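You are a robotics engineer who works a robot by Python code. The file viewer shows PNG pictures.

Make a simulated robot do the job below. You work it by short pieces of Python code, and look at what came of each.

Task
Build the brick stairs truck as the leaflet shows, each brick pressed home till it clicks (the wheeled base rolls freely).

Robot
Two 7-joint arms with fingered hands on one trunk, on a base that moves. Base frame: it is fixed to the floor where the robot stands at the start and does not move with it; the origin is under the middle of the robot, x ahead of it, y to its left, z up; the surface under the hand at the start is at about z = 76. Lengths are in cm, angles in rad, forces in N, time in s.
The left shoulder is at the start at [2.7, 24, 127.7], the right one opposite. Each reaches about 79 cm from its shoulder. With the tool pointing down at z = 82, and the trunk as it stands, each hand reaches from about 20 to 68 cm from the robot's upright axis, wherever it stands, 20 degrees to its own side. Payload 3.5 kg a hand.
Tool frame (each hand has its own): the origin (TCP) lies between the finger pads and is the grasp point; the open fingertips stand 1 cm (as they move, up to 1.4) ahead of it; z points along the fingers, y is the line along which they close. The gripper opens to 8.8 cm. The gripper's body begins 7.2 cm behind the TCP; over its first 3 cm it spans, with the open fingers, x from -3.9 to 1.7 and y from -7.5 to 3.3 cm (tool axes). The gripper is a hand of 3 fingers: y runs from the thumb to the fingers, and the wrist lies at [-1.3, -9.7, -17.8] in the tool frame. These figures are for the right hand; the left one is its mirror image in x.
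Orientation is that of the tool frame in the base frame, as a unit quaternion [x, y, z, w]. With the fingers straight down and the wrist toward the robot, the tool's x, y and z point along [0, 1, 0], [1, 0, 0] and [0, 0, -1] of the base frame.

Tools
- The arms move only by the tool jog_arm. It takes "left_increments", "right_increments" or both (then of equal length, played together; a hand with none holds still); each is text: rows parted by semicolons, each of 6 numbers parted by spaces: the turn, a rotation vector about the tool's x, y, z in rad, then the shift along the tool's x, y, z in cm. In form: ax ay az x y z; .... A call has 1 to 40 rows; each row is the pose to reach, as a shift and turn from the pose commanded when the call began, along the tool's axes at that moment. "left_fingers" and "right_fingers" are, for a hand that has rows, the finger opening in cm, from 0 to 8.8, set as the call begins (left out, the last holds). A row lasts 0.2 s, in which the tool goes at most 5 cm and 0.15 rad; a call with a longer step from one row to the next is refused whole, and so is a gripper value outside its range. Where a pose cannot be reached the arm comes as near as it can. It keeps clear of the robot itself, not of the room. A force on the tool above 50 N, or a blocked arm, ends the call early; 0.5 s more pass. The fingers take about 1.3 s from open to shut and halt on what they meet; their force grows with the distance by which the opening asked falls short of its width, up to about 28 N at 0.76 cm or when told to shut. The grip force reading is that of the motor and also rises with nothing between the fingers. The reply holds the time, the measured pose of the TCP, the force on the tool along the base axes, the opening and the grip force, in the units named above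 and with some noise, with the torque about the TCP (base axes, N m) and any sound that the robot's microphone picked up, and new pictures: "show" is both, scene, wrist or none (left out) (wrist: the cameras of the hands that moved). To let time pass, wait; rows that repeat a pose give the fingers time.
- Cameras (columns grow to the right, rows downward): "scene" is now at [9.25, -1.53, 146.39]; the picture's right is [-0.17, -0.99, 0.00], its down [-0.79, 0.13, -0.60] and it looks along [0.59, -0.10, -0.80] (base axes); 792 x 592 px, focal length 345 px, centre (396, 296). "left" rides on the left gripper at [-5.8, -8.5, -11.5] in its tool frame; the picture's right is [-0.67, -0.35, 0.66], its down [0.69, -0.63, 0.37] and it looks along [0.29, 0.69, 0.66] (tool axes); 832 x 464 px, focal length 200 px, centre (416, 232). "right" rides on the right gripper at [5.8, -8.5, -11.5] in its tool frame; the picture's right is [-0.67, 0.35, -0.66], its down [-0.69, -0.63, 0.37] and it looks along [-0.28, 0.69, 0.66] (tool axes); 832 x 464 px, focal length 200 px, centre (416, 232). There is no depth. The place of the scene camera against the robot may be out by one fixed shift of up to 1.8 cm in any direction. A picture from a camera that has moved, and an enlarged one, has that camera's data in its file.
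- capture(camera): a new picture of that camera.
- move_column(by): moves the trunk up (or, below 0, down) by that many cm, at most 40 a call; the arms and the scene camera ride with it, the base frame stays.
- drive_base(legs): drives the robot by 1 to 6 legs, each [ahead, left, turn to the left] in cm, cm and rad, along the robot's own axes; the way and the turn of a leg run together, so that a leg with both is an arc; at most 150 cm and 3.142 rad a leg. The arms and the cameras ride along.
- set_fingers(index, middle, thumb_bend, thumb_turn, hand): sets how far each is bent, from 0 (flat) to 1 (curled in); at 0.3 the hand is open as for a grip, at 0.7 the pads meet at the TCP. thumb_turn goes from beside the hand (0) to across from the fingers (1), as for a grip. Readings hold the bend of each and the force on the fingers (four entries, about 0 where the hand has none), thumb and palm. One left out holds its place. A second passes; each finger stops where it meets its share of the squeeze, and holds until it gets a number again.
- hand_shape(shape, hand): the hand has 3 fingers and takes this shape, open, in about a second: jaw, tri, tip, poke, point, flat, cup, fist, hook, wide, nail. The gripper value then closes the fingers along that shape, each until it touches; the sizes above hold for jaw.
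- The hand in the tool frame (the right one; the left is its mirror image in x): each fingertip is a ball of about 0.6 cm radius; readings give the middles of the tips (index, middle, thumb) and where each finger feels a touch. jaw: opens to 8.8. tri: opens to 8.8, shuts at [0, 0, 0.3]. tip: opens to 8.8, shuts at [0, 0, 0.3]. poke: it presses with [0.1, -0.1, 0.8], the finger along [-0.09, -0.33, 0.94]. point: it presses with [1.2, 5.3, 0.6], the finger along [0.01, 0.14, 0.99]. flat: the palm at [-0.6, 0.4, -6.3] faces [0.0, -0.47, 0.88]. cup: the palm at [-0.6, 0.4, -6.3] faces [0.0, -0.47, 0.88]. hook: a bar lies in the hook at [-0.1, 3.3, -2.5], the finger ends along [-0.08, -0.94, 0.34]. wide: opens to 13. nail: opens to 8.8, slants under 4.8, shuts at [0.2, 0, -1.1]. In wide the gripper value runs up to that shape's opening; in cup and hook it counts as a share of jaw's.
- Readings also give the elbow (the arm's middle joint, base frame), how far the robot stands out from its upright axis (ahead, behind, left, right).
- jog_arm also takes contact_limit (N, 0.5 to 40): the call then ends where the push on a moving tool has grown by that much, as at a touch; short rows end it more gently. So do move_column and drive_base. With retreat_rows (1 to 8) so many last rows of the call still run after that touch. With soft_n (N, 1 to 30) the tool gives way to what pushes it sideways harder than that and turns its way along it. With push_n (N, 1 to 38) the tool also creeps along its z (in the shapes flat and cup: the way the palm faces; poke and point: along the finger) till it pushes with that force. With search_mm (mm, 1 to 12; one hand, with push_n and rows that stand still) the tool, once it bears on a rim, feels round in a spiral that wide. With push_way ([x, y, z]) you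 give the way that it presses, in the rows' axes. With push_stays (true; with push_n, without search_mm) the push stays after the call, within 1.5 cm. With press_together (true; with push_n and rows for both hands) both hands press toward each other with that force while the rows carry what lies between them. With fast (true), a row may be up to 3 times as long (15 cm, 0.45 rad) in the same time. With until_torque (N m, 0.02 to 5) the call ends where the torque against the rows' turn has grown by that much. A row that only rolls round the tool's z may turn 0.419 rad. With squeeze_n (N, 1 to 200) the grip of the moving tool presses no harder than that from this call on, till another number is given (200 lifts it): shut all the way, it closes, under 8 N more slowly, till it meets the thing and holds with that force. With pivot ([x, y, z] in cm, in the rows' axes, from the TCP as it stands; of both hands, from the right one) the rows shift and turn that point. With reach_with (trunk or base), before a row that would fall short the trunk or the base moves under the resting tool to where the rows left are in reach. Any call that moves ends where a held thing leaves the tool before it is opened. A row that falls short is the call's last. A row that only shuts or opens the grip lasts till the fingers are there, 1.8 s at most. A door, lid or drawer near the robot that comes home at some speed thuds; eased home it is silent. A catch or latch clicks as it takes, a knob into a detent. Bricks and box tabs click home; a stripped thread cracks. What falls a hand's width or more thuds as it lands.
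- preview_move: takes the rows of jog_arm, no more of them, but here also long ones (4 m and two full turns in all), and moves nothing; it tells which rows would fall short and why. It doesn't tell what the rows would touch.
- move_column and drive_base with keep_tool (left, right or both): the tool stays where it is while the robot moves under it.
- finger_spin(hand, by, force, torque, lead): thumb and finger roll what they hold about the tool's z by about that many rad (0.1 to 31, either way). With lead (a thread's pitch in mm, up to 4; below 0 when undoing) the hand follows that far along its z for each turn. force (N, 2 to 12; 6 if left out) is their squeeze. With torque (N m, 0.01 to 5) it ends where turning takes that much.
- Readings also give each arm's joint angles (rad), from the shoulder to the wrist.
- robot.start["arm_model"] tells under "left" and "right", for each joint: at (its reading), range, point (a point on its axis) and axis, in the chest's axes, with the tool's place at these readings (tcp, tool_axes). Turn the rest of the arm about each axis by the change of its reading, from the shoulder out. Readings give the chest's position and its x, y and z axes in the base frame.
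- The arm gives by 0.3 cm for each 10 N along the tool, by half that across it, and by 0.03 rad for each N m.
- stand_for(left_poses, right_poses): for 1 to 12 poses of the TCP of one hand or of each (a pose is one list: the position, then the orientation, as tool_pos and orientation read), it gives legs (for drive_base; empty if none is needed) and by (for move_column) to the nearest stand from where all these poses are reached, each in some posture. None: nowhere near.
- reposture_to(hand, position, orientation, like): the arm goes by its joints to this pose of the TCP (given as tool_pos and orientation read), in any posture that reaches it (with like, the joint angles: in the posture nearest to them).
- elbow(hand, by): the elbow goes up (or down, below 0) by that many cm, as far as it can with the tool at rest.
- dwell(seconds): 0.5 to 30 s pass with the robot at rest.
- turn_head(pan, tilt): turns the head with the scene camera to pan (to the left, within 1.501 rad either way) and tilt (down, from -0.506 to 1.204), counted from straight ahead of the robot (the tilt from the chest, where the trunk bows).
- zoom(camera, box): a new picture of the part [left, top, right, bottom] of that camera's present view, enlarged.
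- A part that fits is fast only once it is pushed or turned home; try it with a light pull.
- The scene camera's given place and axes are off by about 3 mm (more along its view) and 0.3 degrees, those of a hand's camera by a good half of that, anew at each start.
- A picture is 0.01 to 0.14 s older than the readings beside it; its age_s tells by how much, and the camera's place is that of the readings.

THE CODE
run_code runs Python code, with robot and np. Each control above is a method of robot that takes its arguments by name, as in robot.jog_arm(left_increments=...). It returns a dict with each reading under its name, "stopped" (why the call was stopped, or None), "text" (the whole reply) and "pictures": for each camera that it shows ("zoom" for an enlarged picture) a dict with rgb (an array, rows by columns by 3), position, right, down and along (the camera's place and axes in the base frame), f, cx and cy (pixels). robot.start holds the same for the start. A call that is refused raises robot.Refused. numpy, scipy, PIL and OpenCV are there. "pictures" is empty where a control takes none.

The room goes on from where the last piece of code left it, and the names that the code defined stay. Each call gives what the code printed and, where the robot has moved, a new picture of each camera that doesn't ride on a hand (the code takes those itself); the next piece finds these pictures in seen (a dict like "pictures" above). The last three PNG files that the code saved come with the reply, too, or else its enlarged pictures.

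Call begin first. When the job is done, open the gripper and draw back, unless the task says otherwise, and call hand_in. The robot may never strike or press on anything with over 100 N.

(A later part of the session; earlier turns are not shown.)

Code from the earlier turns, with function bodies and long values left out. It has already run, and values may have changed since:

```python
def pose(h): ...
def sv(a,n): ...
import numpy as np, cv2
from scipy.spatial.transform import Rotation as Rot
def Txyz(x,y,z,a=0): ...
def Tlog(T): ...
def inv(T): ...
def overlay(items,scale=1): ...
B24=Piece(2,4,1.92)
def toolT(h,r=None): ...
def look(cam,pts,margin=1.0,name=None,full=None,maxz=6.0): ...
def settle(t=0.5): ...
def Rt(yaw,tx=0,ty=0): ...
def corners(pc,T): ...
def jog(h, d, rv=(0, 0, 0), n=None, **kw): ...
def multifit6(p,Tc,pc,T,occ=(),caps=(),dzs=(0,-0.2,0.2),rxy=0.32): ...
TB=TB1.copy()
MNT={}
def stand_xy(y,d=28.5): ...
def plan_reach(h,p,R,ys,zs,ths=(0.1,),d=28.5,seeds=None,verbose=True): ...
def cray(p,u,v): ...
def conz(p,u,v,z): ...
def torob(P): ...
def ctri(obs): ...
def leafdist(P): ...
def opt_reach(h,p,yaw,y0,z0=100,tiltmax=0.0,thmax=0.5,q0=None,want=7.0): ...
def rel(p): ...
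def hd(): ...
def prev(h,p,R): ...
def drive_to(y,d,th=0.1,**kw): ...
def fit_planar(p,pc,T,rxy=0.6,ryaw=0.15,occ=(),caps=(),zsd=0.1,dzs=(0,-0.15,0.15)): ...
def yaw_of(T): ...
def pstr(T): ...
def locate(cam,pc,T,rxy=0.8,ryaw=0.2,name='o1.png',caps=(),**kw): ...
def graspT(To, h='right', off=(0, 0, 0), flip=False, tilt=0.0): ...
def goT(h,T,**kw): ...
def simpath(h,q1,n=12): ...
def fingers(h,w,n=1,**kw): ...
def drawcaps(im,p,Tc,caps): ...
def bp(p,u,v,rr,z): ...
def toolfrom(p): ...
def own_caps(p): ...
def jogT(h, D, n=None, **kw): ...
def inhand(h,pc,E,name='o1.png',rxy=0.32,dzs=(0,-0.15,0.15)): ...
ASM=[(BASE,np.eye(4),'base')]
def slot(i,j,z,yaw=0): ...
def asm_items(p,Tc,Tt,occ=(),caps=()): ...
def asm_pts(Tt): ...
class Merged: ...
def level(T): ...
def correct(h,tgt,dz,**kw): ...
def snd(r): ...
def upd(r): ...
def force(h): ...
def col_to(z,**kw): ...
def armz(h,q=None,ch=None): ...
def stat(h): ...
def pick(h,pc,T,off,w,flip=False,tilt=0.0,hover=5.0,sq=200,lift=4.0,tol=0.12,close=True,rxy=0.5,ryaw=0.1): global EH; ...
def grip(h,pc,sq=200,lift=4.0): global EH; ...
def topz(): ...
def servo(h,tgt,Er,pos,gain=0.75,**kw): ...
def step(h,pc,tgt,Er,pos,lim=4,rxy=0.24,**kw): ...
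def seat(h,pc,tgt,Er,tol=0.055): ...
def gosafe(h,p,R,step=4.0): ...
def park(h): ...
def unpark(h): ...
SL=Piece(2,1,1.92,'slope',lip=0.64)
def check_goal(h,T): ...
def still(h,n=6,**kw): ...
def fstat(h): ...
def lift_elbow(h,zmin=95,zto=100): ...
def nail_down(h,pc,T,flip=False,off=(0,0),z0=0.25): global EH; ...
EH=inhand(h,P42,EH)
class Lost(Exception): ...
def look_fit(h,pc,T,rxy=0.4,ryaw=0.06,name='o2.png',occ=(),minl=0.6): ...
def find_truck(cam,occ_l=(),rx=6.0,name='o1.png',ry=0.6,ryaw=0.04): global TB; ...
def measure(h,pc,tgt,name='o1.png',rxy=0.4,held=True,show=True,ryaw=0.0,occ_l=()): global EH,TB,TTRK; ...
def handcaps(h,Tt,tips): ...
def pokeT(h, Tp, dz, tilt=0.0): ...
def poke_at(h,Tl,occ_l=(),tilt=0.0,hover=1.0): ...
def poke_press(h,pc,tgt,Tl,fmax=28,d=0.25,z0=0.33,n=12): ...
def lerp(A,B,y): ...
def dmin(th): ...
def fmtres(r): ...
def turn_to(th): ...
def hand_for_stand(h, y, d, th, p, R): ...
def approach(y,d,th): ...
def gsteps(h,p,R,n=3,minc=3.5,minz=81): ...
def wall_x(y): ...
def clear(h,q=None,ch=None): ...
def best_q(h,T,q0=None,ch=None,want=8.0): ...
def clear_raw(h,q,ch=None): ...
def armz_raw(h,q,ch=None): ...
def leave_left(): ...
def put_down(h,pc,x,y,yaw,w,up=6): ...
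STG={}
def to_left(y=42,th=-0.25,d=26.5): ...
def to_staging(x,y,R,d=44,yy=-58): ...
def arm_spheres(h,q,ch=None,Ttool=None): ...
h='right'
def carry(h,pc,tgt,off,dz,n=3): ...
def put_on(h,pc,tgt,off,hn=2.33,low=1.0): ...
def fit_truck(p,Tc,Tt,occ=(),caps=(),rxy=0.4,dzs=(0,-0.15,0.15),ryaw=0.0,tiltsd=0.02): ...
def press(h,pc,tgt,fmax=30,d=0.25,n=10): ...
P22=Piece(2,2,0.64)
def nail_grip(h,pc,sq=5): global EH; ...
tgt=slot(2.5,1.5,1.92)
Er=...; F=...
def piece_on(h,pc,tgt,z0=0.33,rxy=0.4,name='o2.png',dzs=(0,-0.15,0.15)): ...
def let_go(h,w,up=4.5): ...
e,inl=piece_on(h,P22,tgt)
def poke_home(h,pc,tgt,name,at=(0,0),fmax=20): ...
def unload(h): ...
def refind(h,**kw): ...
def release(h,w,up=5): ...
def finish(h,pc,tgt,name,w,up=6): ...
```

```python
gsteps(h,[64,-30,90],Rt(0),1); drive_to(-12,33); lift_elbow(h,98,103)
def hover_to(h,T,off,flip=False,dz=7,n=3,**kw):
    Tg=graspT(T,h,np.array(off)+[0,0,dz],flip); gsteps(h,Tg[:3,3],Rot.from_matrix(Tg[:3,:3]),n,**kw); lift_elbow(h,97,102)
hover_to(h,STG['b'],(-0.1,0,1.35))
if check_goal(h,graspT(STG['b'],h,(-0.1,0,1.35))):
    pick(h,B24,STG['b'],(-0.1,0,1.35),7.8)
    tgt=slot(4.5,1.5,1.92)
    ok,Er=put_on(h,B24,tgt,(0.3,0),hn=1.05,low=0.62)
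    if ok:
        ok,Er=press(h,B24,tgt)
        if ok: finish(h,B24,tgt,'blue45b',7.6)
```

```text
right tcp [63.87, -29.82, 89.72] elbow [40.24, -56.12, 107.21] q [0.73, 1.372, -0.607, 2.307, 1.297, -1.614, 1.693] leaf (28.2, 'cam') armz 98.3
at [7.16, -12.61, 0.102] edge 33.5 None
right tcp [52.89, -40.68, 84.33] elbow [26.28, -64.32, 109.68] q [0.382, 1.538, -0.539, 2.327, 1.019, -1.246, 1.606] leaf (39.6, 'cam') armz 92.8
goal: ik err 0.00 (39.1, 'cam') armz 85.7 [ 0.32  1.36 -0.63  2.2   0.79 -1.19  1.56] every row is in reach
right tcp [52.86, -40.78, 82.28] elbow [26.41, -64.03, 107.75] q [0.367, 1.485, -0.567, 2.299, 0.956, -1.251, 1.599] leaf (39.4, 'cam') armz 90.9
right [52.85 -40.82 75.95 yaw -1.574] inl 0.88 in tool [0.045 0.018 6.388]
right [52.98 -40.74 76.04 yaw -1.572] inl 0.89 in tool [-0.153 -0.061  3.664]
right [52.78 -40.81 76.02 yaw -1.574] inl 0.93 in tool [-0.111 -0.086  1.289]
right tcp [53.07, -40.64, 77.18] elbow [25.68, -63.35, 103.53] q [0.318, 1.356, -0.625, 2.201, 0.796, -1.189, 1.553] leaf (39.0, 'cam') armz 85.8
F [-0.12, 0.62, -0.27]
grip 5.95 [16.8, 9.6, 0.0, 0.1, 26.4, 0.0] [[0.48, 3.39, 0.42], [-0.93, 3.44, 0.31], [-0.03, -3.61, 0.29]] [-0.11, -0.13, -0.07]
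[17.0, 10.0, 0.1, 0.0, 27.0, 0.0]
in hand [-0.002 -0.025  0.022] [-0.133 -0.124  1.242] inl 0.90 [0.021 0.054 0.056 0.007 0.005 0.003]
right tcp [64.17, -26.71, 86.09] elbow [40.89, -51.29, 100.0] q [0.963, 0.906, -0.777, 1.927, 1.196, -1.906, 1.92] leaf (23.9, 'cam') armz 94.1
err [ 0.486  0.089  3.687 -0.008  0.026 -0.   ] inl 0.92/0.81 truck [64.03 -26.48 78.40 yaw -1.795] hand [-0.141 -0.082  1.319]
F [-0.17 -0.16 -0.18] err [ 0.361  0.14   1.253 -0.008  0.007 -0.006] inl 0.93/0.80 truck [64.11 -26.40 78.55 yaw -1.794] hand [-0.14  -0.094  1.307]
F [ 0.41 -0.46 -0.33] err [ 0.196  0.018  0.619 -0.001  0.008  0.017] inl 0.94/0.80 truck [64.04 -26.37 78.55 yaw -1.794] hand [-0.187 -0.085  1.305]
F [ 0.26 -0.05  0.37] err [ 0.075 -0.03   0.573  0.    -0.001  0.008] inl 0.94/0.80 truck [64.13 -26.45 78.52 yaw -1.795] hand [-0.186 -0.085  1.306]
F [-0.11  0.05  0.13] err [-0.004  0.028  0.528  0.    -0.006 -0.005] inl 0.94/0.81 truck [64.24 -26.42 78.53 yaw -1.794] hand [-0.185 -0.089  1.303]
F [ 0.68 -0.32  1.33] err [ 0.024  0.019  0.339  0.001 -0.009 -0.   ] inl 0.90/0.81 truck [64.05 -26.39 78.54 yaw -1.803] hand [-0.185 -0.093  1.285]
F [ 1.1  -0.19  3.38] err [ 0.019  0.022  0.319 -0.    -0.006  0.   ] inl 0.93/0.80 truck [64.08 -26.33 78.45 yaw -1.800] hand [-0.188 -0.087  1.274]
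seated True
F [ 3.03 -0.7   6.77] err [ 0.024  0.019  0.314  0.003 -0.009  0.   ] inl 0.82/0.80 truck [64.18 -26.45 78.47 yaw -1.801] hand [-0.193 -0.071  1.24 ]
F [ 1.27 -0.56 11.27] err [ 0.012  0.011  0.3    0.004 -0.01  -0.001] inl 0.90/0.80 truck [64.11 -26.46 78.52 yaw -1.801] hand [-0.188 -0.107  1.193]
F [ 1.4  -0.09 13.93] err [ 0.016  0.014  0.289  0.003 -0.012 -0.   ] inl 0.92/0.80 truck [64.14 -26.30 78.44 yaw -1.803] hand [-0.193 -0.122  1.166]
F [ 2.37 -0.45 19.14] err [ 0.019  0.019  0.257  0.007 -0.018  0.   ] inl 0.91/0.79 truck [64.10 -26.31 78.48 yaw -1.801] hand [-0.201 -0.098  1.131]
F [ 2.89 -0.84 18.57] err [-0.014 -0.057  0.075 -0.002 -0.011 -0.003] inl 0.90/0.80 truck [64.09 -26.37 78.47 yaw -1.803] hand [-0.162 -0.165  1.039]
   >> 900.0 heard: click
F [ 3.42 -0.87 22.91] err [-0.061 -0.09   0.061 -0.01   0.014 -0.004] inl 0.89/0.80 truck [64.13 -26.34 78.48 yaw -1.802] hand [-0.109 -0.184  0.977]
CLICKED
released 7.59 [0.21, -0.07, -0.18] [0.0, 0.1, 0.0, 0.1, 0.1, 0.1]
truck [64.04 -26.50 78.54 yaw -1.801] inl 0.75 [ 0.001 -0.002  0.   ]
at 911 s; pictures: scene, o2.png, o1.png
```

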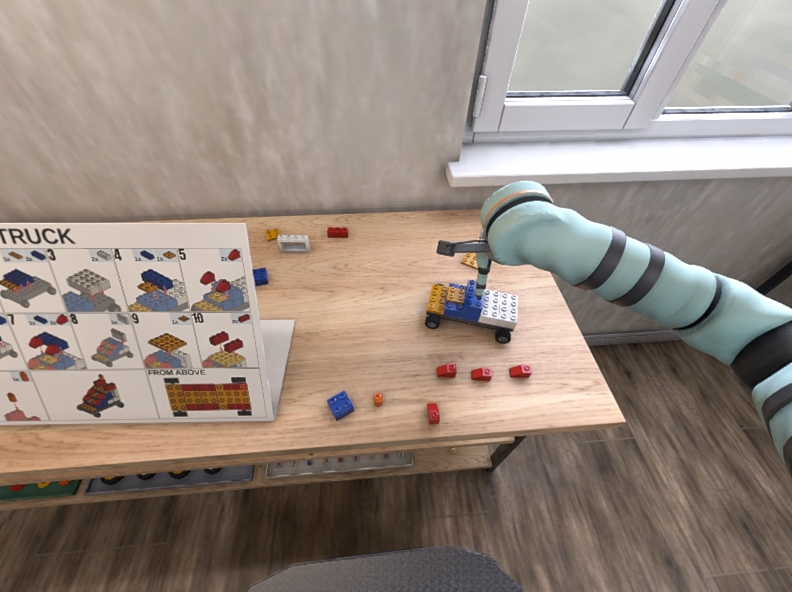

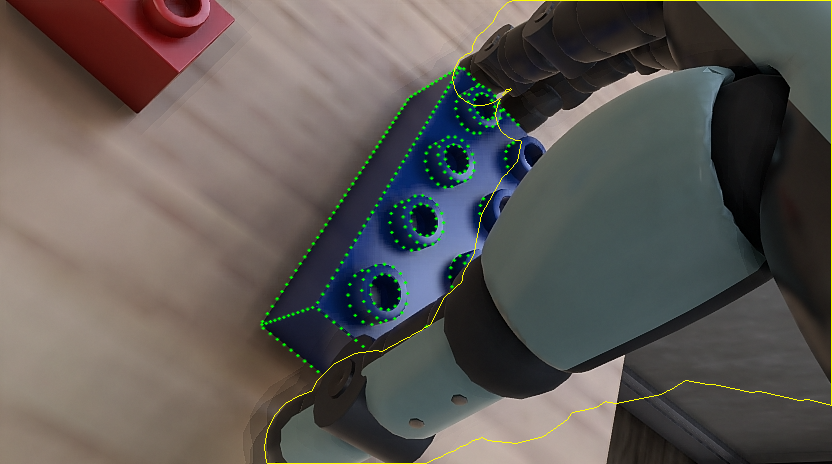

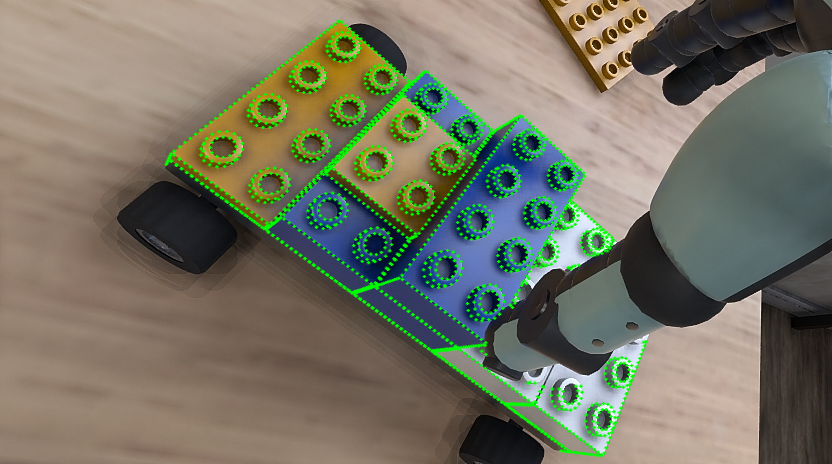

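```python
upd(robot.hand_shape(shape='tip',hand=h)); fingers(h,3.0,squeeze_n=200)
hover_to(h,STG['s2'],(0.2,0,1.85))
pick(h,SL,STG['s2'],(0.2,0,1.85),3.0,sq=14,tol=0.08)
tgt=slot(2.5,3,1.92)
Er=carry(h,SL,tgt,(-0.35,0.3),3.2)
Er,F=step(h,SL,tgt,Er,(-0.35,0.3,2.7))
Er,F=step(h,SL,tgt,Er,(-0.3,0.3,1.2))
```

```text
right tcp [52.0, -33.83, 84.85] elbow [30.51, -61.24, 103.57] q [0.579, 1.297, -0.649, 2.407, 1.103, -1.667, 1.82] leaf (33.2, 'cam') armz 93.4
right tcp [52.21, -33.75, 82.96] elbow [30.22, -60.81, 102.2] q [0.553, 1.255, -0.677, 2.372, 1.03, -1.642, 1.803] leaf (32.7, 'cam') armz 91.5
right [52.05 -33.69 76.02 yaw -1.591] inl 0.96 in tool [ 0.159 -0.086  6.991]
right [52.04 -33.63 75.98 yaw -1.594] inl 1.00 in tool [ 0.185 -0.084  3.956]
right [52.07 -33.61 75.78 yaw -1.598] inl 0.94 in tool [ 0.375 -0.234  1.86 ]
right [52.14 -33.59 75.95 yaw -1.597] inl 0.91 in tool [0.138 0.06  1.855]
right tcp [52.06, -33.79, 77.73] elbow [29.11, -60.08, 98.73] q [0.473, 1.168, -0.74, 2.281, 0.84, -1.553, 1.763] leaf (32.1, 'cam') armz 86.4
F [-0.05, 0.13, 0.06]
grip 0.83 [14.9, 0.1, 0.0, 0.0, 14.8, 0.0] [[0.6, 0.83, 0.36], [-0.76, -0.31, -4.79], [0.22, -1.3, 0.2]] [0.19, 0.02, 0.07]
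[13.9, 0.0, 0.0, 0.1, 13.9, 0.0]
in hand [ 0.088 -0.017  0.005] [0.218 0.488 2.285] inl 0.32 [0.071 0.141 0.162 0.041 0.03  0.034]
right tcp [66.93, -23.8, 88.33] elbow [42.75, -48.08, 100.12] q [1.049, 0.803, -0.798, 1.85, 1.121, -1.972, 1.967] leaf (20.6, 'cam') armz 94.1
err [-0.254 -0.19   5.441  0.041  0.096 -0.01 ] inl 0.92/0.78 truck [64.20 -26.45 78.45 yaw -1.801] hand [ 0.244 -0.123  1.802]
F [-0.08  0.27 -0.1 ] err [-0.413  0.47   2.793  0.004  0.001  0.012] inl 0.93/0.80 truck [64.05 -26.45 78.53 yaw -1.802] hand [ 0.252 -0.145  1.766]
F [ 0.06 -0.12  0.16] err [-0.271  0.292  1.241  0.003 -0.003  0.007] inl 0.90/0.79 truck [64.05 -26.35 78.60 yaw -1.801] hand [ 0.243 -0.141  1.774]
at 935 s; pictures: scene, o2.png, o1.png
```

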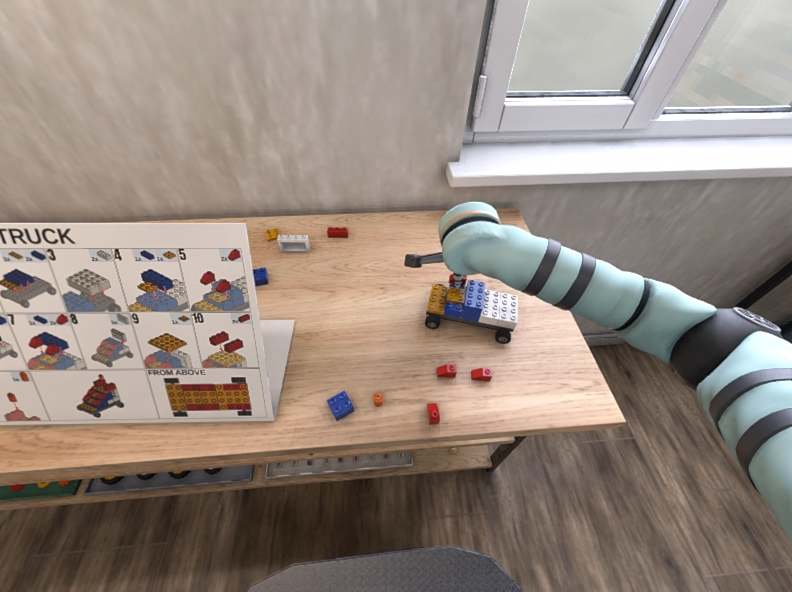

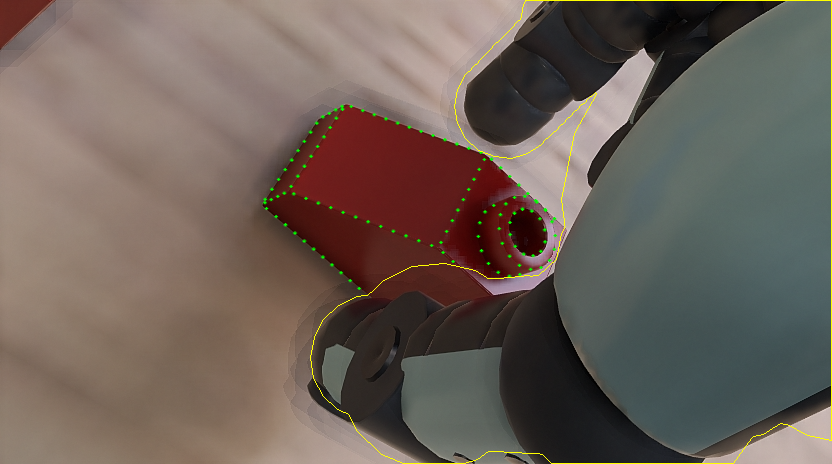

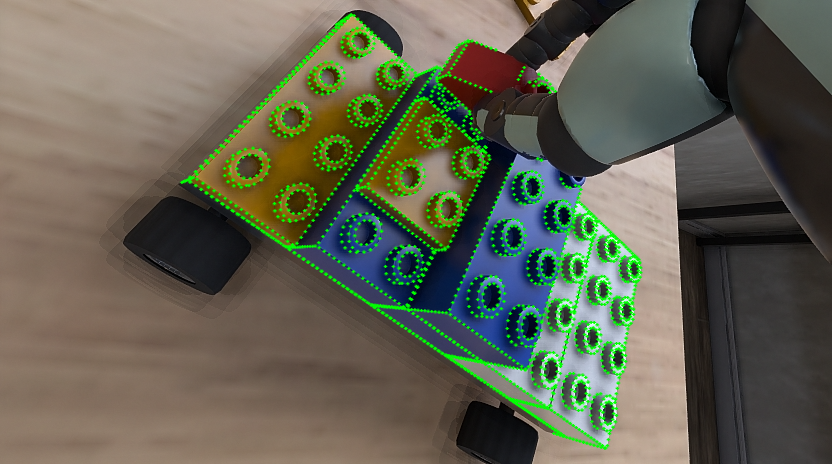

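```python
Er,F=step(h,SL,tgt,Er,(-0.15,0.15,0.6),lim=3)
Er,F=seat(h,SL,tgt,Er); fstat(h)
def closeup(h,pc,name='o2.png'):
    p=look(h,corners(pc,toolT(h)@EH),1.2); caps=handcaps(h,np.eye(4),p['tips'][h]); oc=[(q,TTRK@t) for q,t,_ in ASM]
    sv(overlay([(p,MNT[h],pc,EH,oc,caps)]),name)
closeup(h,SL); ps=look('scene',corners(SL,TB@tgt),2.0,name='z1.png')
```

```text
F [ 0.57  0.   -0.14] err [-0.162  0.121  0.601 -0.009 -0.004  0.001] inl 0.90/0.80 truck [64.06 -26.52 78.51 yaw -1.802] hand [ 0.25  -0.163  1.757]
F [-0.04 -0.41 -0.2 ] err [-0.267 -0.111  0.712 -0.013  0.029 -0.041] inl 0.89/0.80 truck [64.19 -26.40 78.49 yaw -1.801] hand [ 0.367 -0.297  1.585]
F [-1.83  0.46  0.74] err [ 0.012  0.032  0.332 -0.001 -0.013  0.003] inl 0.87/0.79 truck [64.20 -26.58 78.50 yaw -1.808] hand [ 0.317 -0.174  1.767]
F [-0.56  0.26  3.07] err [ 0.022  0.053  0.306  0.009 -0.017  0.007] inl 0.86/0.78 truck [64.07 -26.47 78.54 yaw -1.807] hand [ 0.271 -0.14   1.791]
[67.3, -24.03, 83.1] w 0.77 F [-1.07, -0.26, 3.07] ff [14.0, 0.0, 0.1, 0.1, 17.7, 0.0] tips [[0.16, 0.88, 0.38], [-0.7, -0.2, -5.02], [0.02, -1.34, 0.22]] touch [[0.06, 0.76, 0.46], None, [0.05, -0.92, 0.39]]
at 940 s; pictures: scene, o1.png, o2.png, z1.png
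```

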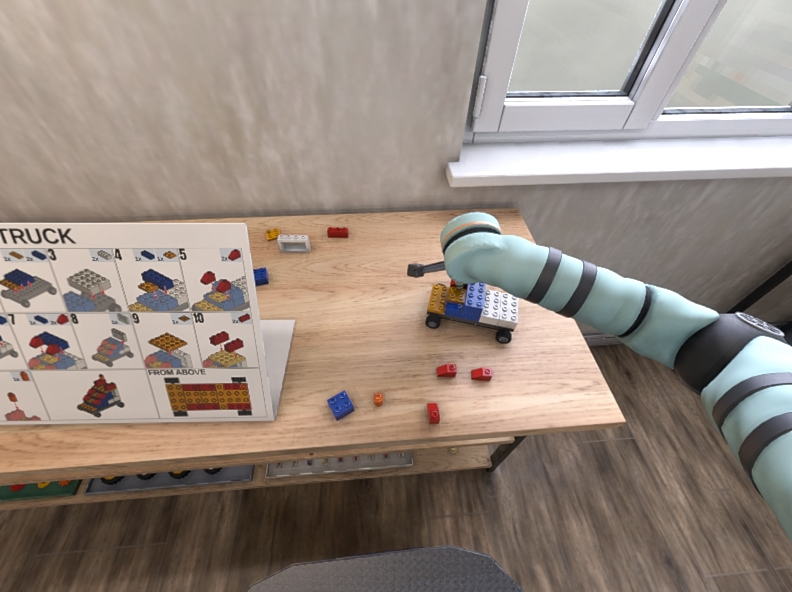

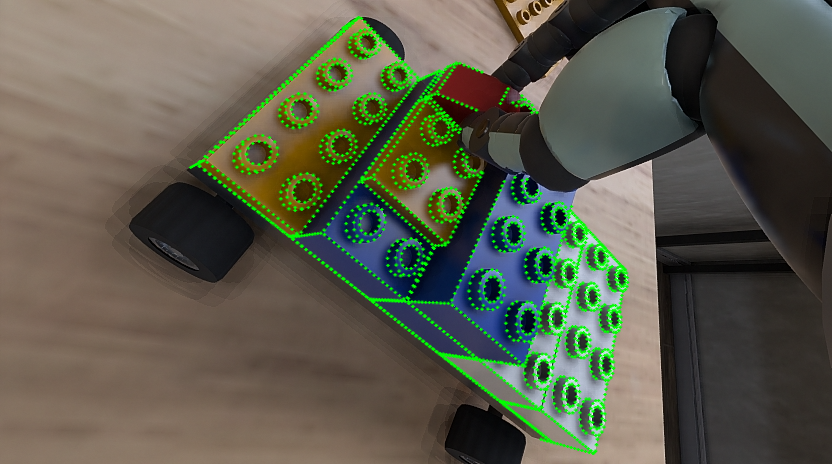

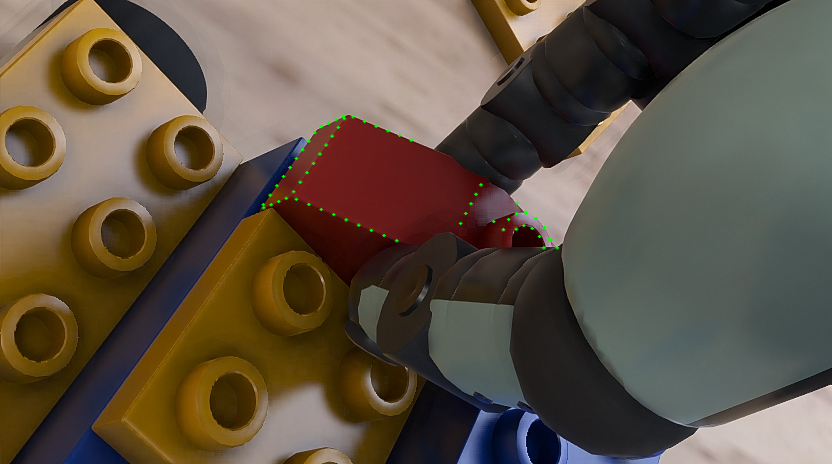

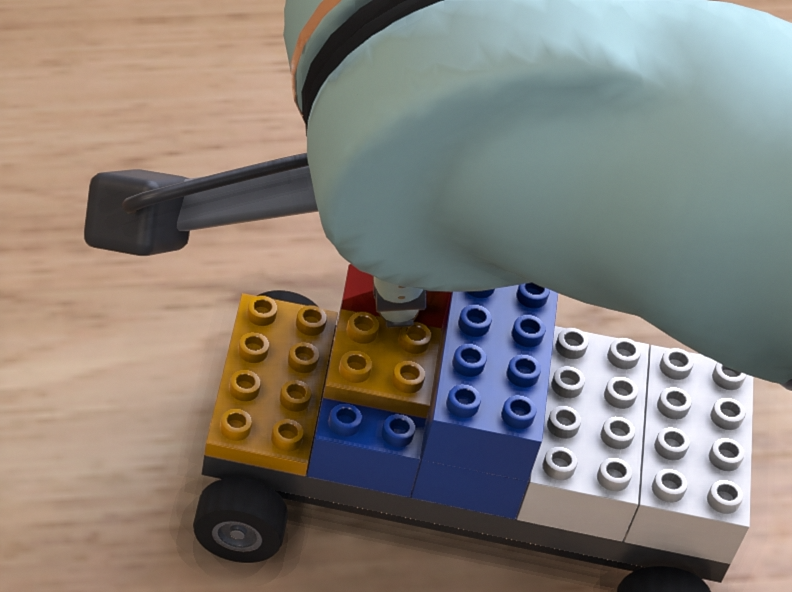

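```python
ok,Er=press(h,SL,tgt,fmax=11,d=0.15,n=7); fstat(h); closeup(h,SL)
```

```text
F [-0.92  0.24  6.82] err [ 0.012  0.04   0.29  -0.018 -0.03   0.011] inl 0.95/0.79 truck [64.12 -26.61 78.58 yaw -1.807] hand [ 0.24  -0.178  1.736]
F [-0.89 -0.08  7.56] err [ 0.01   0.029  0.293 -0.022 -0.032  0.012] inl 0.95/0.79 truck [64.08 -26.54 78.49 yaw -1.808] hand [ 0.233 -0.181  1.718]
F [-1.4   0.78  9.58] err [ 0.016  0.04   0.197 -0.055 -0.084  0.018] inl 0.89/0.78 truck [64.16 -26.42 78.45 yaw -1.808] hand [ 0.149 -0.193  1.704]
F [-1.21  0.14 10.69] err [ 0.026  0.048  0.162 -0.06  -0.092  0.018] inl 0.94/0.79 truck [64.14 -26.50 78.45 yaw -1.808] hand [ 0.122 -0.155  1.7  ]
F [-0.62 -0.01 13.32] err [ 0.024  0.048  0.129 -0.066 -0.07   0.012] inl 0.95/0.78 truck [64.17 -26.61 78.61 yaw -1.808] hand [ 0.127 -0.133  1.683]
[67.26, -24.17, 82.87] w 0.93 F [-0.75, 0.02, 13.12] ff [15.3, 0.0, 0.0, 0.0, 27.4, 0.1] tips [[-0.06, 1.03, 0.29], [-0.7, -0.2, -5.02], [-0.02, -1.09, 0.21]] touch [[0.03, 0.8, 0.41], None, [-0.09, -0.97, 0.39]]
at 946 s; pictures: scene, o1.png, o2.png
```

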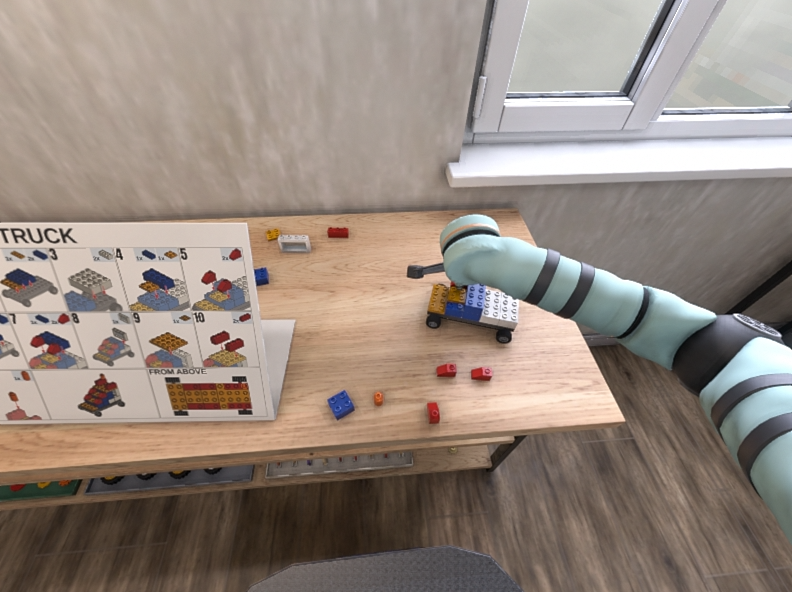

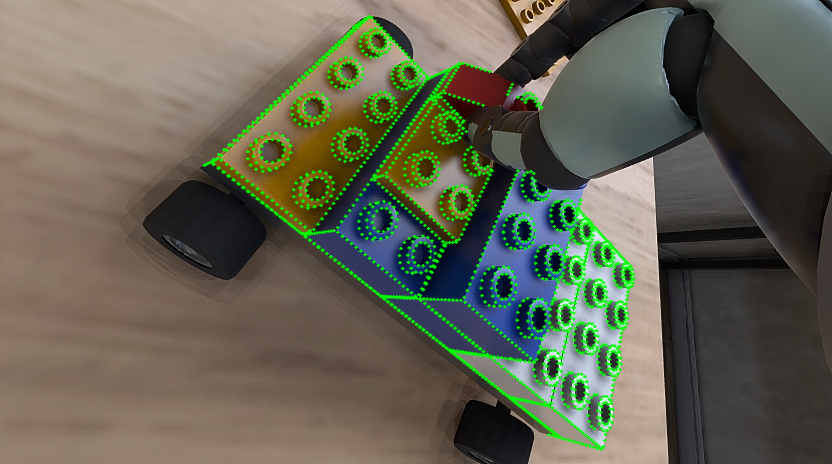

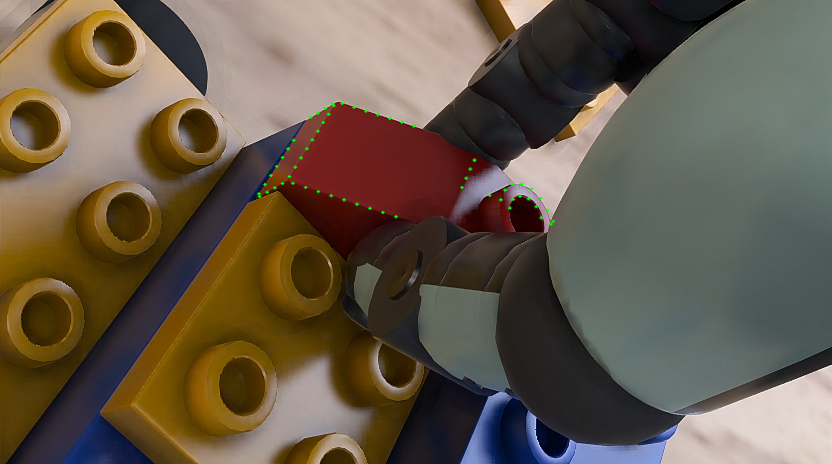

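```python
def poke_home(h,pc,tgt,name,at=(0,0,0),fmax=20,z0=0.33,d=0.2,tilt=0.0):
    upd(robot.hand_shape(shape='poke',hand=h)); settle()
    Tl=tgt@Txyz(at[0],at[1],pc.h+z0+at[2]); poke_at(h,Tl,[(pc,tgt@Txyz(0,0,z0))],tilt=tilt); ok=poke_press(h,pc,tgt,Tl,fmax=fmax,d=d,z0=z0)
    unload(h); jog(h,[0,0,0.6],n=2); jog(h,[0,0,4]); settle()
    if ok: ASM.append((pc,tgt,name))
    refind(h); return ok
release(h,2.4,5); settle()
e,inl=piece_on(h,SL,tgt,0.15)
if inl>0.7 and np.abs(e[:2]).max()<0.15 and e[2]<0.4: ok=poke_home(h,SL,tgt,'slope23far',at=(0.8,0,0.35),z0=0.15,fmax=16)
```

```text
released 2.54 [4.61, -0.45, 5.16] [0.1, 0.1, 0.0, 0.0, 10.9, 0.1]
Traceback (most recent call last):
  File "code111", line 9, in <module>
    e,inl=piece_on(h,SL,tgt,0.15)
          ~~~~~~~~^^^^^^^^^^^^^^^
  File "code105", line 3, in piece_on
    Tp=tgt@Txyz(0,0,z0); measure(h,None,None,held=False,occ_l=[(pc,Tp)],name=None)
                         ~~~~~~~^^^^^^^^^^^^^^^^^^^^^^^^^^^^^^^^^^^^^^^^^^^^^^^^^^
  File "code74", line 32, in measure
    if it['inl']<0.5 or ih['inl']<0.55: raise Lost('fits %.2f %.2f'%(ih['inl'],it['inl']))
                                        ^^^^^^^^^^^^^^^^^^^^^^^^^^^^^^^^^^^^^^^^^^^^^^^^^^
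Lost: fits 1.00 0.18
at 955 s; pictures: scene, 1940_zoom.png
```

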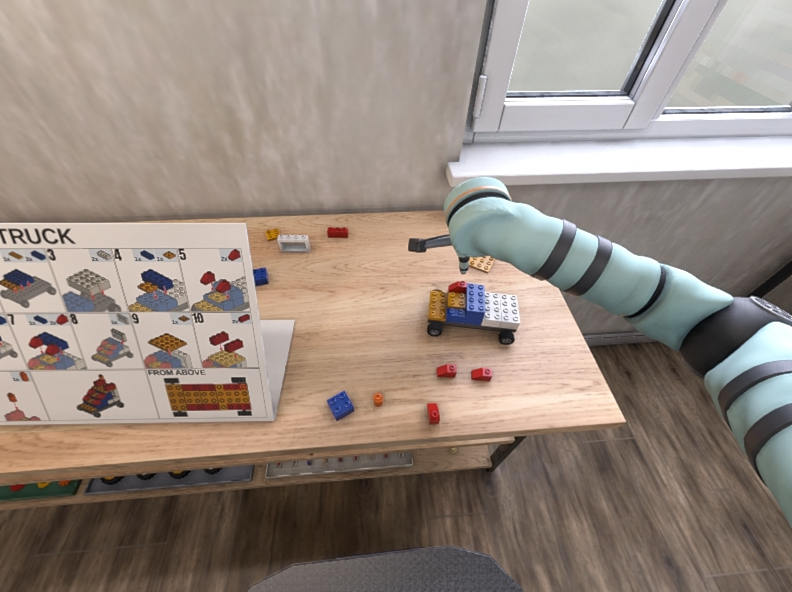

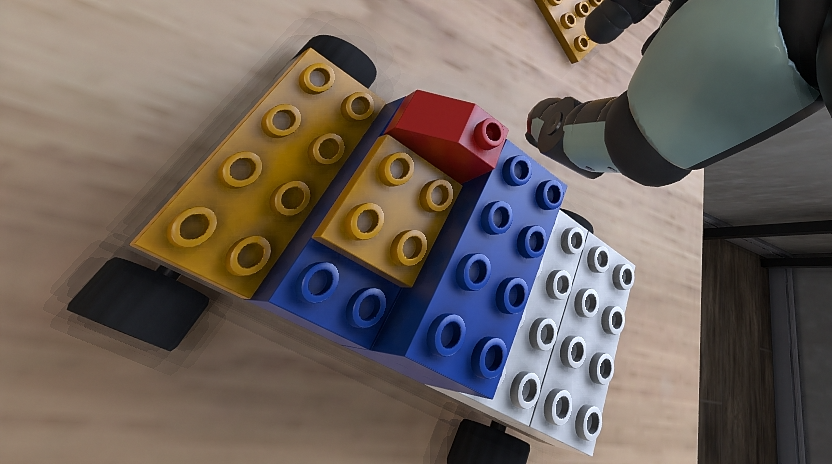

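```python
find_truck(h,rx=1.0,ry=1.44,ryaw=0.15,occ_l=[(SL,tgt)])
e,inl=piece_on(h,SL,tgt,0.15)
if inl>0.7 and np.abs(e[:2]).max()<0.15 and e[2]<0.4: ok=poke_home(h,SL,tgt,'slope23far',at=(0.8,0,0.35),z0=0.15,fmax=16)
```

```text
[0.53, 0.5, 0.5]
truck [63.19 -26.41 78.44 yaw -1.696] inl 0.82
truck [63.19 -26.41 78.44 yaw -1.696] inl 0.84 [ 0.003  0.001 -0.   ]
piece [ 0.019  0.001  0.122 -0.18  -0.014 -0.005] inl 0.96
poke off [0.106 0.03  1.698]
poke off [-0.04   0.184  0.596]
poke off [ 0.063 -0.176 -0.003]
poke off [ 0.01   0.051 -0.039]
F [0.16 0.03 0.34] piece [ 0.002  0.014  0.064 -0.08   0.033 -0.006] inl 0.94 tip [ 0.162 -0.101  0.859] truck [63.18 -26.25 78.60 yaw -1.694] tilt [ 0.001 -0.   ]
F [ 0.13 -0.01  2.93] piece [ 0.002  0.017  0.06  -0.075  0.032 -0.007] inl 0.96 tip [ 0.181 -0.159  0.662] truck [63.23 -26.44 78.44 yaw -1.695] tilt [ 0.003 -0.001]
F [-0.54  0.16  5.79] piece [ 0.005  0.019  0.055 -0.072  0.031 -0.007] inl 0.94 tip [ 0.185 -0.155  0.637] truck [63.22 -26.44 78.43 yaw -1.695] tilt [ 0.003 -0.001]
   >> 967.0 heard: click
F [-0.98 -0.04  8.46] piece [ 0.007  0.031 -0.046 -0.004  0.006 -0.009] inl 0.96 tip [ 0.144 -0.167  0.583] truck [63.26 -26.41 78.55 yaw -1.694] tilt [ 0.001 -0.002]
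CLICKED
truck [63.24 -26.41 78.56 yaw -1.694] inl 0.82 [ 0.002  0.    -0.   ]
at 972 s; pictures: scene, o2.png, o1.png
```

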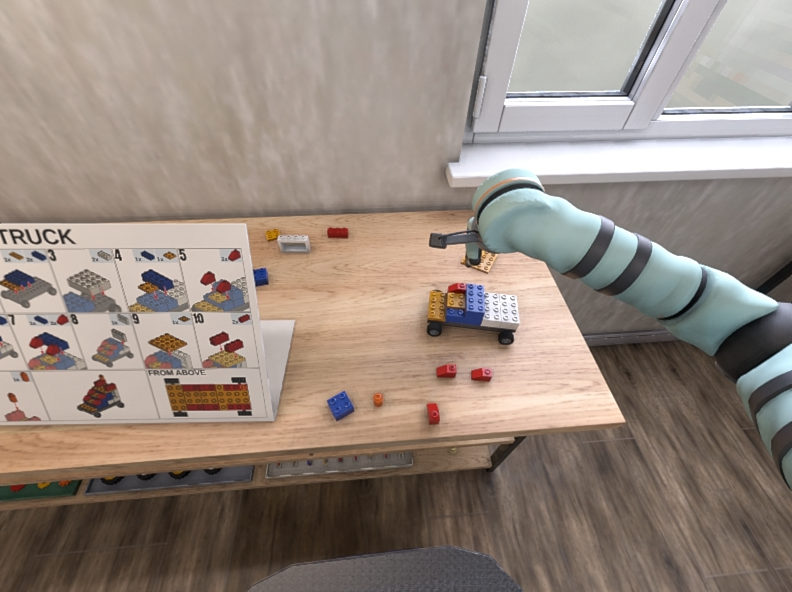

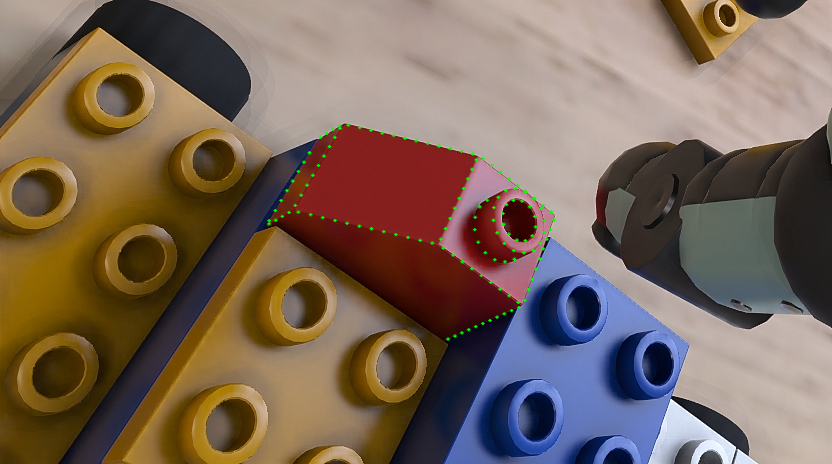

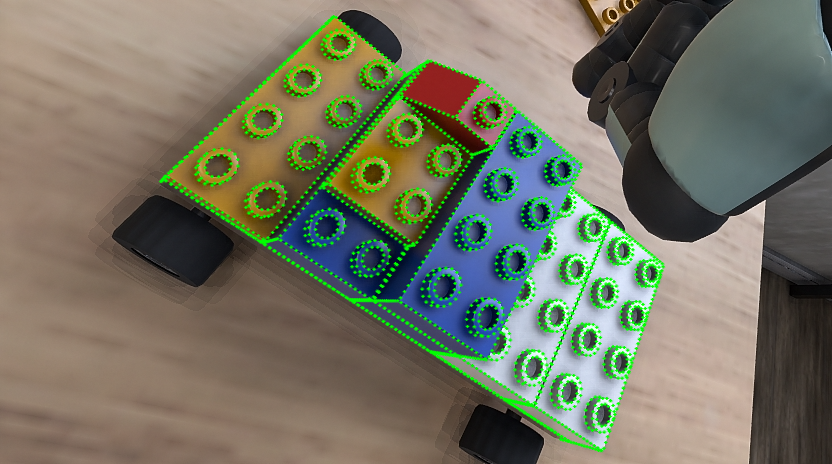

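```python
def grip(h,pc,sq=200,lift=4.0):
    global EH
    r=fingers(h,0,squeeze_n=sq); r=settle(); print('grip',r[h+'_width'],r[h+'_finger forces'],r[h+'_fingertips'],r[h+'_mean force'])
    jog(h,[0,0,1.5],n=2); jog(h,[0,0,lift-1.5]); r=settle(); t=np.array(r[h+'_fingertips']); print(r[h+'_finger forces'])
    E=EH.copy(); E[1,3]=(t[0,1]+t[2,1])/2; EH=inhand(h,pc,E)
def inhand(h,pc,E,name='o1.png',rxy=0.32,dzs=(0,-0.15,0.15)):
    Tt=toolT(h); p=look(h,corners(pc,Tt@E),0.9); Tc=MNT[h]; caps=handcaps(h,np.eye(4),p['tips'][h]); best=None
    for a in (0,-0.12,0.12,-0.24,0.24):
        E2,info=multifit6(p,Tc,pc,E@Txyz(0,0,0,a),caps=caps,dzs=dzs,rxy=rxy)
        if best is None or info['inl']>best[1]['inl']: best=(E2,info)
        if best[1]['inl']>0.85: break
    E2,info=best
    if name: sv(drawcaps(overlay([(p,Tc,pc,E2,[],caps)]),p,Tc,caps),name)
    print('in hand',Tlog(graspT(E2))[3:],E2[:3,3],'inl %.2f'%info['inl'])
    if info['inl']<0.55: raise Lost('in-hand fit poor')
    return E2
def do_slope(Tsrc,tgt,side,back=True,hn=2.33):
    upd(robot.hand_shape(shape='tip',hand=h)); fingers(h,3.0,squeeze_n=200)
    jog(h,[0,0,max(0.1,topz()+4-pose(h)[0][2])])
    hover_to(h,Tsrc,(0.3,0,1.9),dz=max(7,topz()-76+1))
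    pick(h,SL,Tsrc,(0.3,0,1.9),2.8,sq=9,tol=0.09)
    ox=-0.35 if back else 0
    Er=carry(h,SL,tgt,(ox,0.3*side),hn+0.9)
    Er,F=step(h,SL,tgt,Er,(ox,0.3*side,hn+0.4))
    Er,F=step(h,SL,tgt,Er,(ox*0.85,0.3*side,1.2))
    Er,F=step(h,SL,tgt,Er,(ox*0.4,0.15*side,0.62),lim=3)
    Er,F=seat(h,SL,tgt,Er); fstat(h); closeup(h,SL); return Er
tgt=slot(2.5,0,1.92)
Er=do_slope(STG['s1'],tgt,-1)
```

```text
right tcp [51.51, -27.49, 86.18] elbow [36.59, -55.93, 100.15] q [0.817, 1.058, -0.817, 2.417, 1.279, -2.115, 2.19] leaf (26.5, 'cam') armz 94.8
right tcp [51.13, -26.78, 82.96] elbow [35.6, -55.26, 98.21] q [0.75, 1.007, -0.866, 2.372, 1.122, -2.037, 2.135] leaf (25.6, 'cam') armz 91.5
right [51.42 -26.84 75.85 yaw -1.655] inl 0.90 in tool [-0.215  0.357  7.049]
right [51.47 -26.87 75.98 yaw -1.655] inl 0.93 in tool [ 0.276 -0.134  4.068]
right [51.37 -26.78 76.10 yaw -1.661] inl 0.89 in tool [ 0.165 -0.064  2.034]
right [51.55 -26.81 76.03 yaw -1.661] inl 0.88 in tool [ 0.36  -0.074  1.821]
right tcp [51.5, -27.25, 77.66] elbow [33.5, -55.37, 96.13] q [0.66, 0.974, -0.929, 2.274, 0.894, -1.876, 2.058] leaf (25.2, 'cam') armz 86.4
F [0.23, -0.16, -0.12]
grip 1.08 [8.7, 0.1, 0.1, 0.0, 8.7, 0.0] [[0.03, 1.01, 0.3], [-0.7, -0.36, -4.8], [0.03, -1.34, 0.22]] [-0.14, 0.1, -0.04]
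[8.4, 0.1, 0.0, 0.0, 8.5, 0.0]
in hand [ 0.006  0.012 -0.001] [ 0.396 -0.134  1.784] inl 0.94
right tcp [61.25, -22.98, 87.61] elbow [41.65, -49.53, 100.18] q [1.019, 0.845, -0.826, 2.021, 1.267, -2.072, 2.033] leaf (20.1, 'cam') armz 94.1
err [-0.435 -0.151  4.707 -0.004  0.009 -0.016] inl 0.95/0.81 truck [63.19 -26.44 78.49 yaw -1.694] hand [ 0.421 -0.158  1.754]
F [0.21 0.17 0.23] err [-0.223 -0.279  2.829 -0.009 -0.006  0.003] inl 0.86/0.82 truck [63.14 -26.48 78.57 yaw -1.695] hand [ 0.418 -0.13   1.789]
F [-0.04  0.25  0.11] err [-0.412 -0.222  1.285 -0.005  0.     0.002] inl 0.90/0.84 truck [63.31 -26.39 78.53 yaw -1.693] hand [ 0.41  -0.125  1.799]
F [ 0.11  0.2  -0.01] err [-0.099 -0.328  0.672 -0.007  0.004  0.001] inl 0.90/0.83 truck [63.22 -26.30 78.49 yaw -1.695] hand [ 0.42  -0.139  1.786]
F [-0.22  0.27  0.28] err [-0.017 -0.019  0.547 -0.005  0.008  0.002] inl 0.92/0.84 truck [63.26 -26.36 78.54 yaw -1.695] hand [ 0.426 -0.152  1.777]
F [ 0.97 -0.45  1.94] err [-0.009 -0.018  0.323  0.008  0.027 -0.005] inl 0.88/0.83 truck [63.34 -26.41 78.53 yaw -1.695] hand [ 0.467 -0.093  1.72 ]
[61.34, -23.27, 83.13] w 0.97 F [0.7, -0.17, 2.82] ff [9.3, 0.0, 0.1, 0.0, 8.2, 0.1] tips [[0.1, 0.96, 0.37], [-0.78, -0.16, -4.89], [0.07, -1.3, 0.13]] touch [[0.11, 0.68, 0.43], None, [0.08, -0.87, 0.14]]
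at 1000 s; pictures: scene, o1.png, o2.png
```

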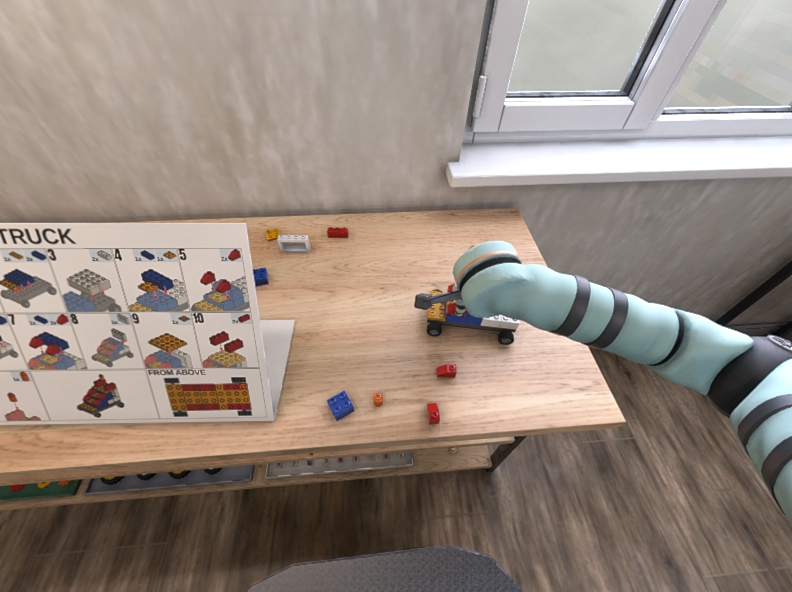

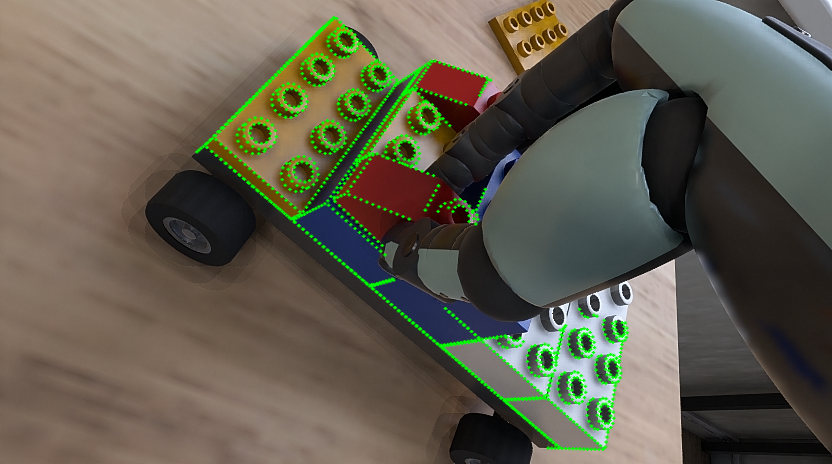

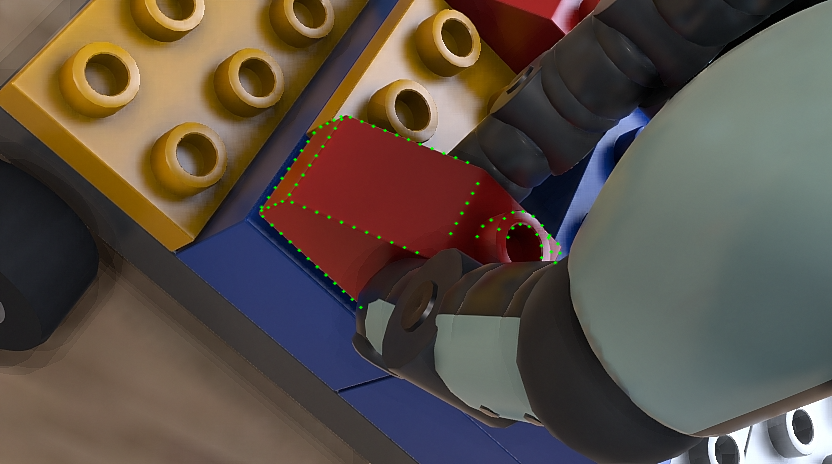

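```python
def finish_slope(tgt,name):
    ok,Er=press(h,SL,tgt,fmax=4.5,d=0.12,n=3); fstat(h)
    if ok: finish(h,SL,tgt,name,2.3); return True
    z=Er[2,3]; release(h,2.3,5); settle(); refind(h,occ_l=[(SL,tgt)],name=None)
    e,inl=piece_on(h,SL,tgt,z)
    if inl>0.7 and np.abs(e[:2]).max()<0.15 and e[2]<0.4 and np.abs(e[3:]).max()<0.2: return poke_home(h,SL,tgt,name,at=(0.75,0,0.35),z0=e[2],fmax=16,d=0.15)
ok=finish_slope(tgt,'slope23near')
```

```text
F [0.63 0.33 3.29] err [ 0.    -0.008  0.304  0.018  0.023 -0.007] inl 0.86/0.84 truck [63.34 -26.43 78.53 yaw -1.695] hand [ 0.459 -0.075  1.716]
F [0.18 0.22 5.11] err [-0.005 -0.017  0.303  0.025  0.027 -0.005] inl 0.86/0.85 truck [63.23 -26.43 78.45 yaw -1.694] hand [ 0.462 -0.081  1.674]
[61.19, -23.18, 83.01] w 1.0 F [0.74, -0.43, 6.04] ff [12.2, 0.0, 0.0, 0.0, 9.0, 0.1] tips [[0.12, 0.94, 0.29], [-0.78, -0.16, -4.89], [0.07, -1.3, 0.13]] touch [[0.07, 0.72, 0.41], None, [0.12, -0.91, 0.14]]
released 2.18 [0.06, 0.35, 0.2] [0.0, 0.0, 0.1, 0.0, 0.0, 0.0]
truck [63.24 -26.85 78.56 yaw -1.694] inl 0.81 [ 0.002 -0.001  0.   ]
truck [63.23 -26.84 78.56 yaw -1.694] inl 0.81 [ 0.002 -0.001  0.   ]
piece [-0.107 -0.123  0.369  0.072  0.052 -0.002] inl 0.85
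poke off [0.014 0.138 1.918]
poke off [ 0.084 -0.055  0.526]
poke off [-0.038 -0.01  -0.012]
F [-0.1   0.4   0.07] piece [-0.043 -0.127  0.34   0.079  0.024  0.009] inl 0.73 tip [-0.07  -0.114  0.54 ] truck [63.14 -26.85 78.59 yaw -1.692] tilt [0.    0.001]
F [-0.08 -0.51  0.9 ] piece [-0.018  0.013  0.144  0.153  0.05   0.005] inl 0.89 tip [ 0.008 -0.089  0.462] truck [63.41 -26.72 78.53 yaw -1.692] tilt [ 0.002 -0.   ]
F [0.01 0.15 5.44] piece [-0.034 -0.023  0.174  0.116  0.054  0.016] inl 0.90 tip [0.036 0.107 0.454] truck [63.41 -26.71 78.53 yaw -1.692] tilt [ 0.001 -0.   ]
F [ 0.61 -0.02  3.09] piece [-0.01   0.158  0.098  0.248  0.004  0.001] inl 0.96 tip [-0.     0.235  0.45 ] truck [62.88 -26.66 78.92 yaw -1.693] tilt [0.106 0.   ]
truck [62.90 -26.71 78.48 yaw -1.689] inl 0.73 [ 0.     0.002 -0.   ]
at 1026 s; pictures: scene, o2.png, o1.png
```

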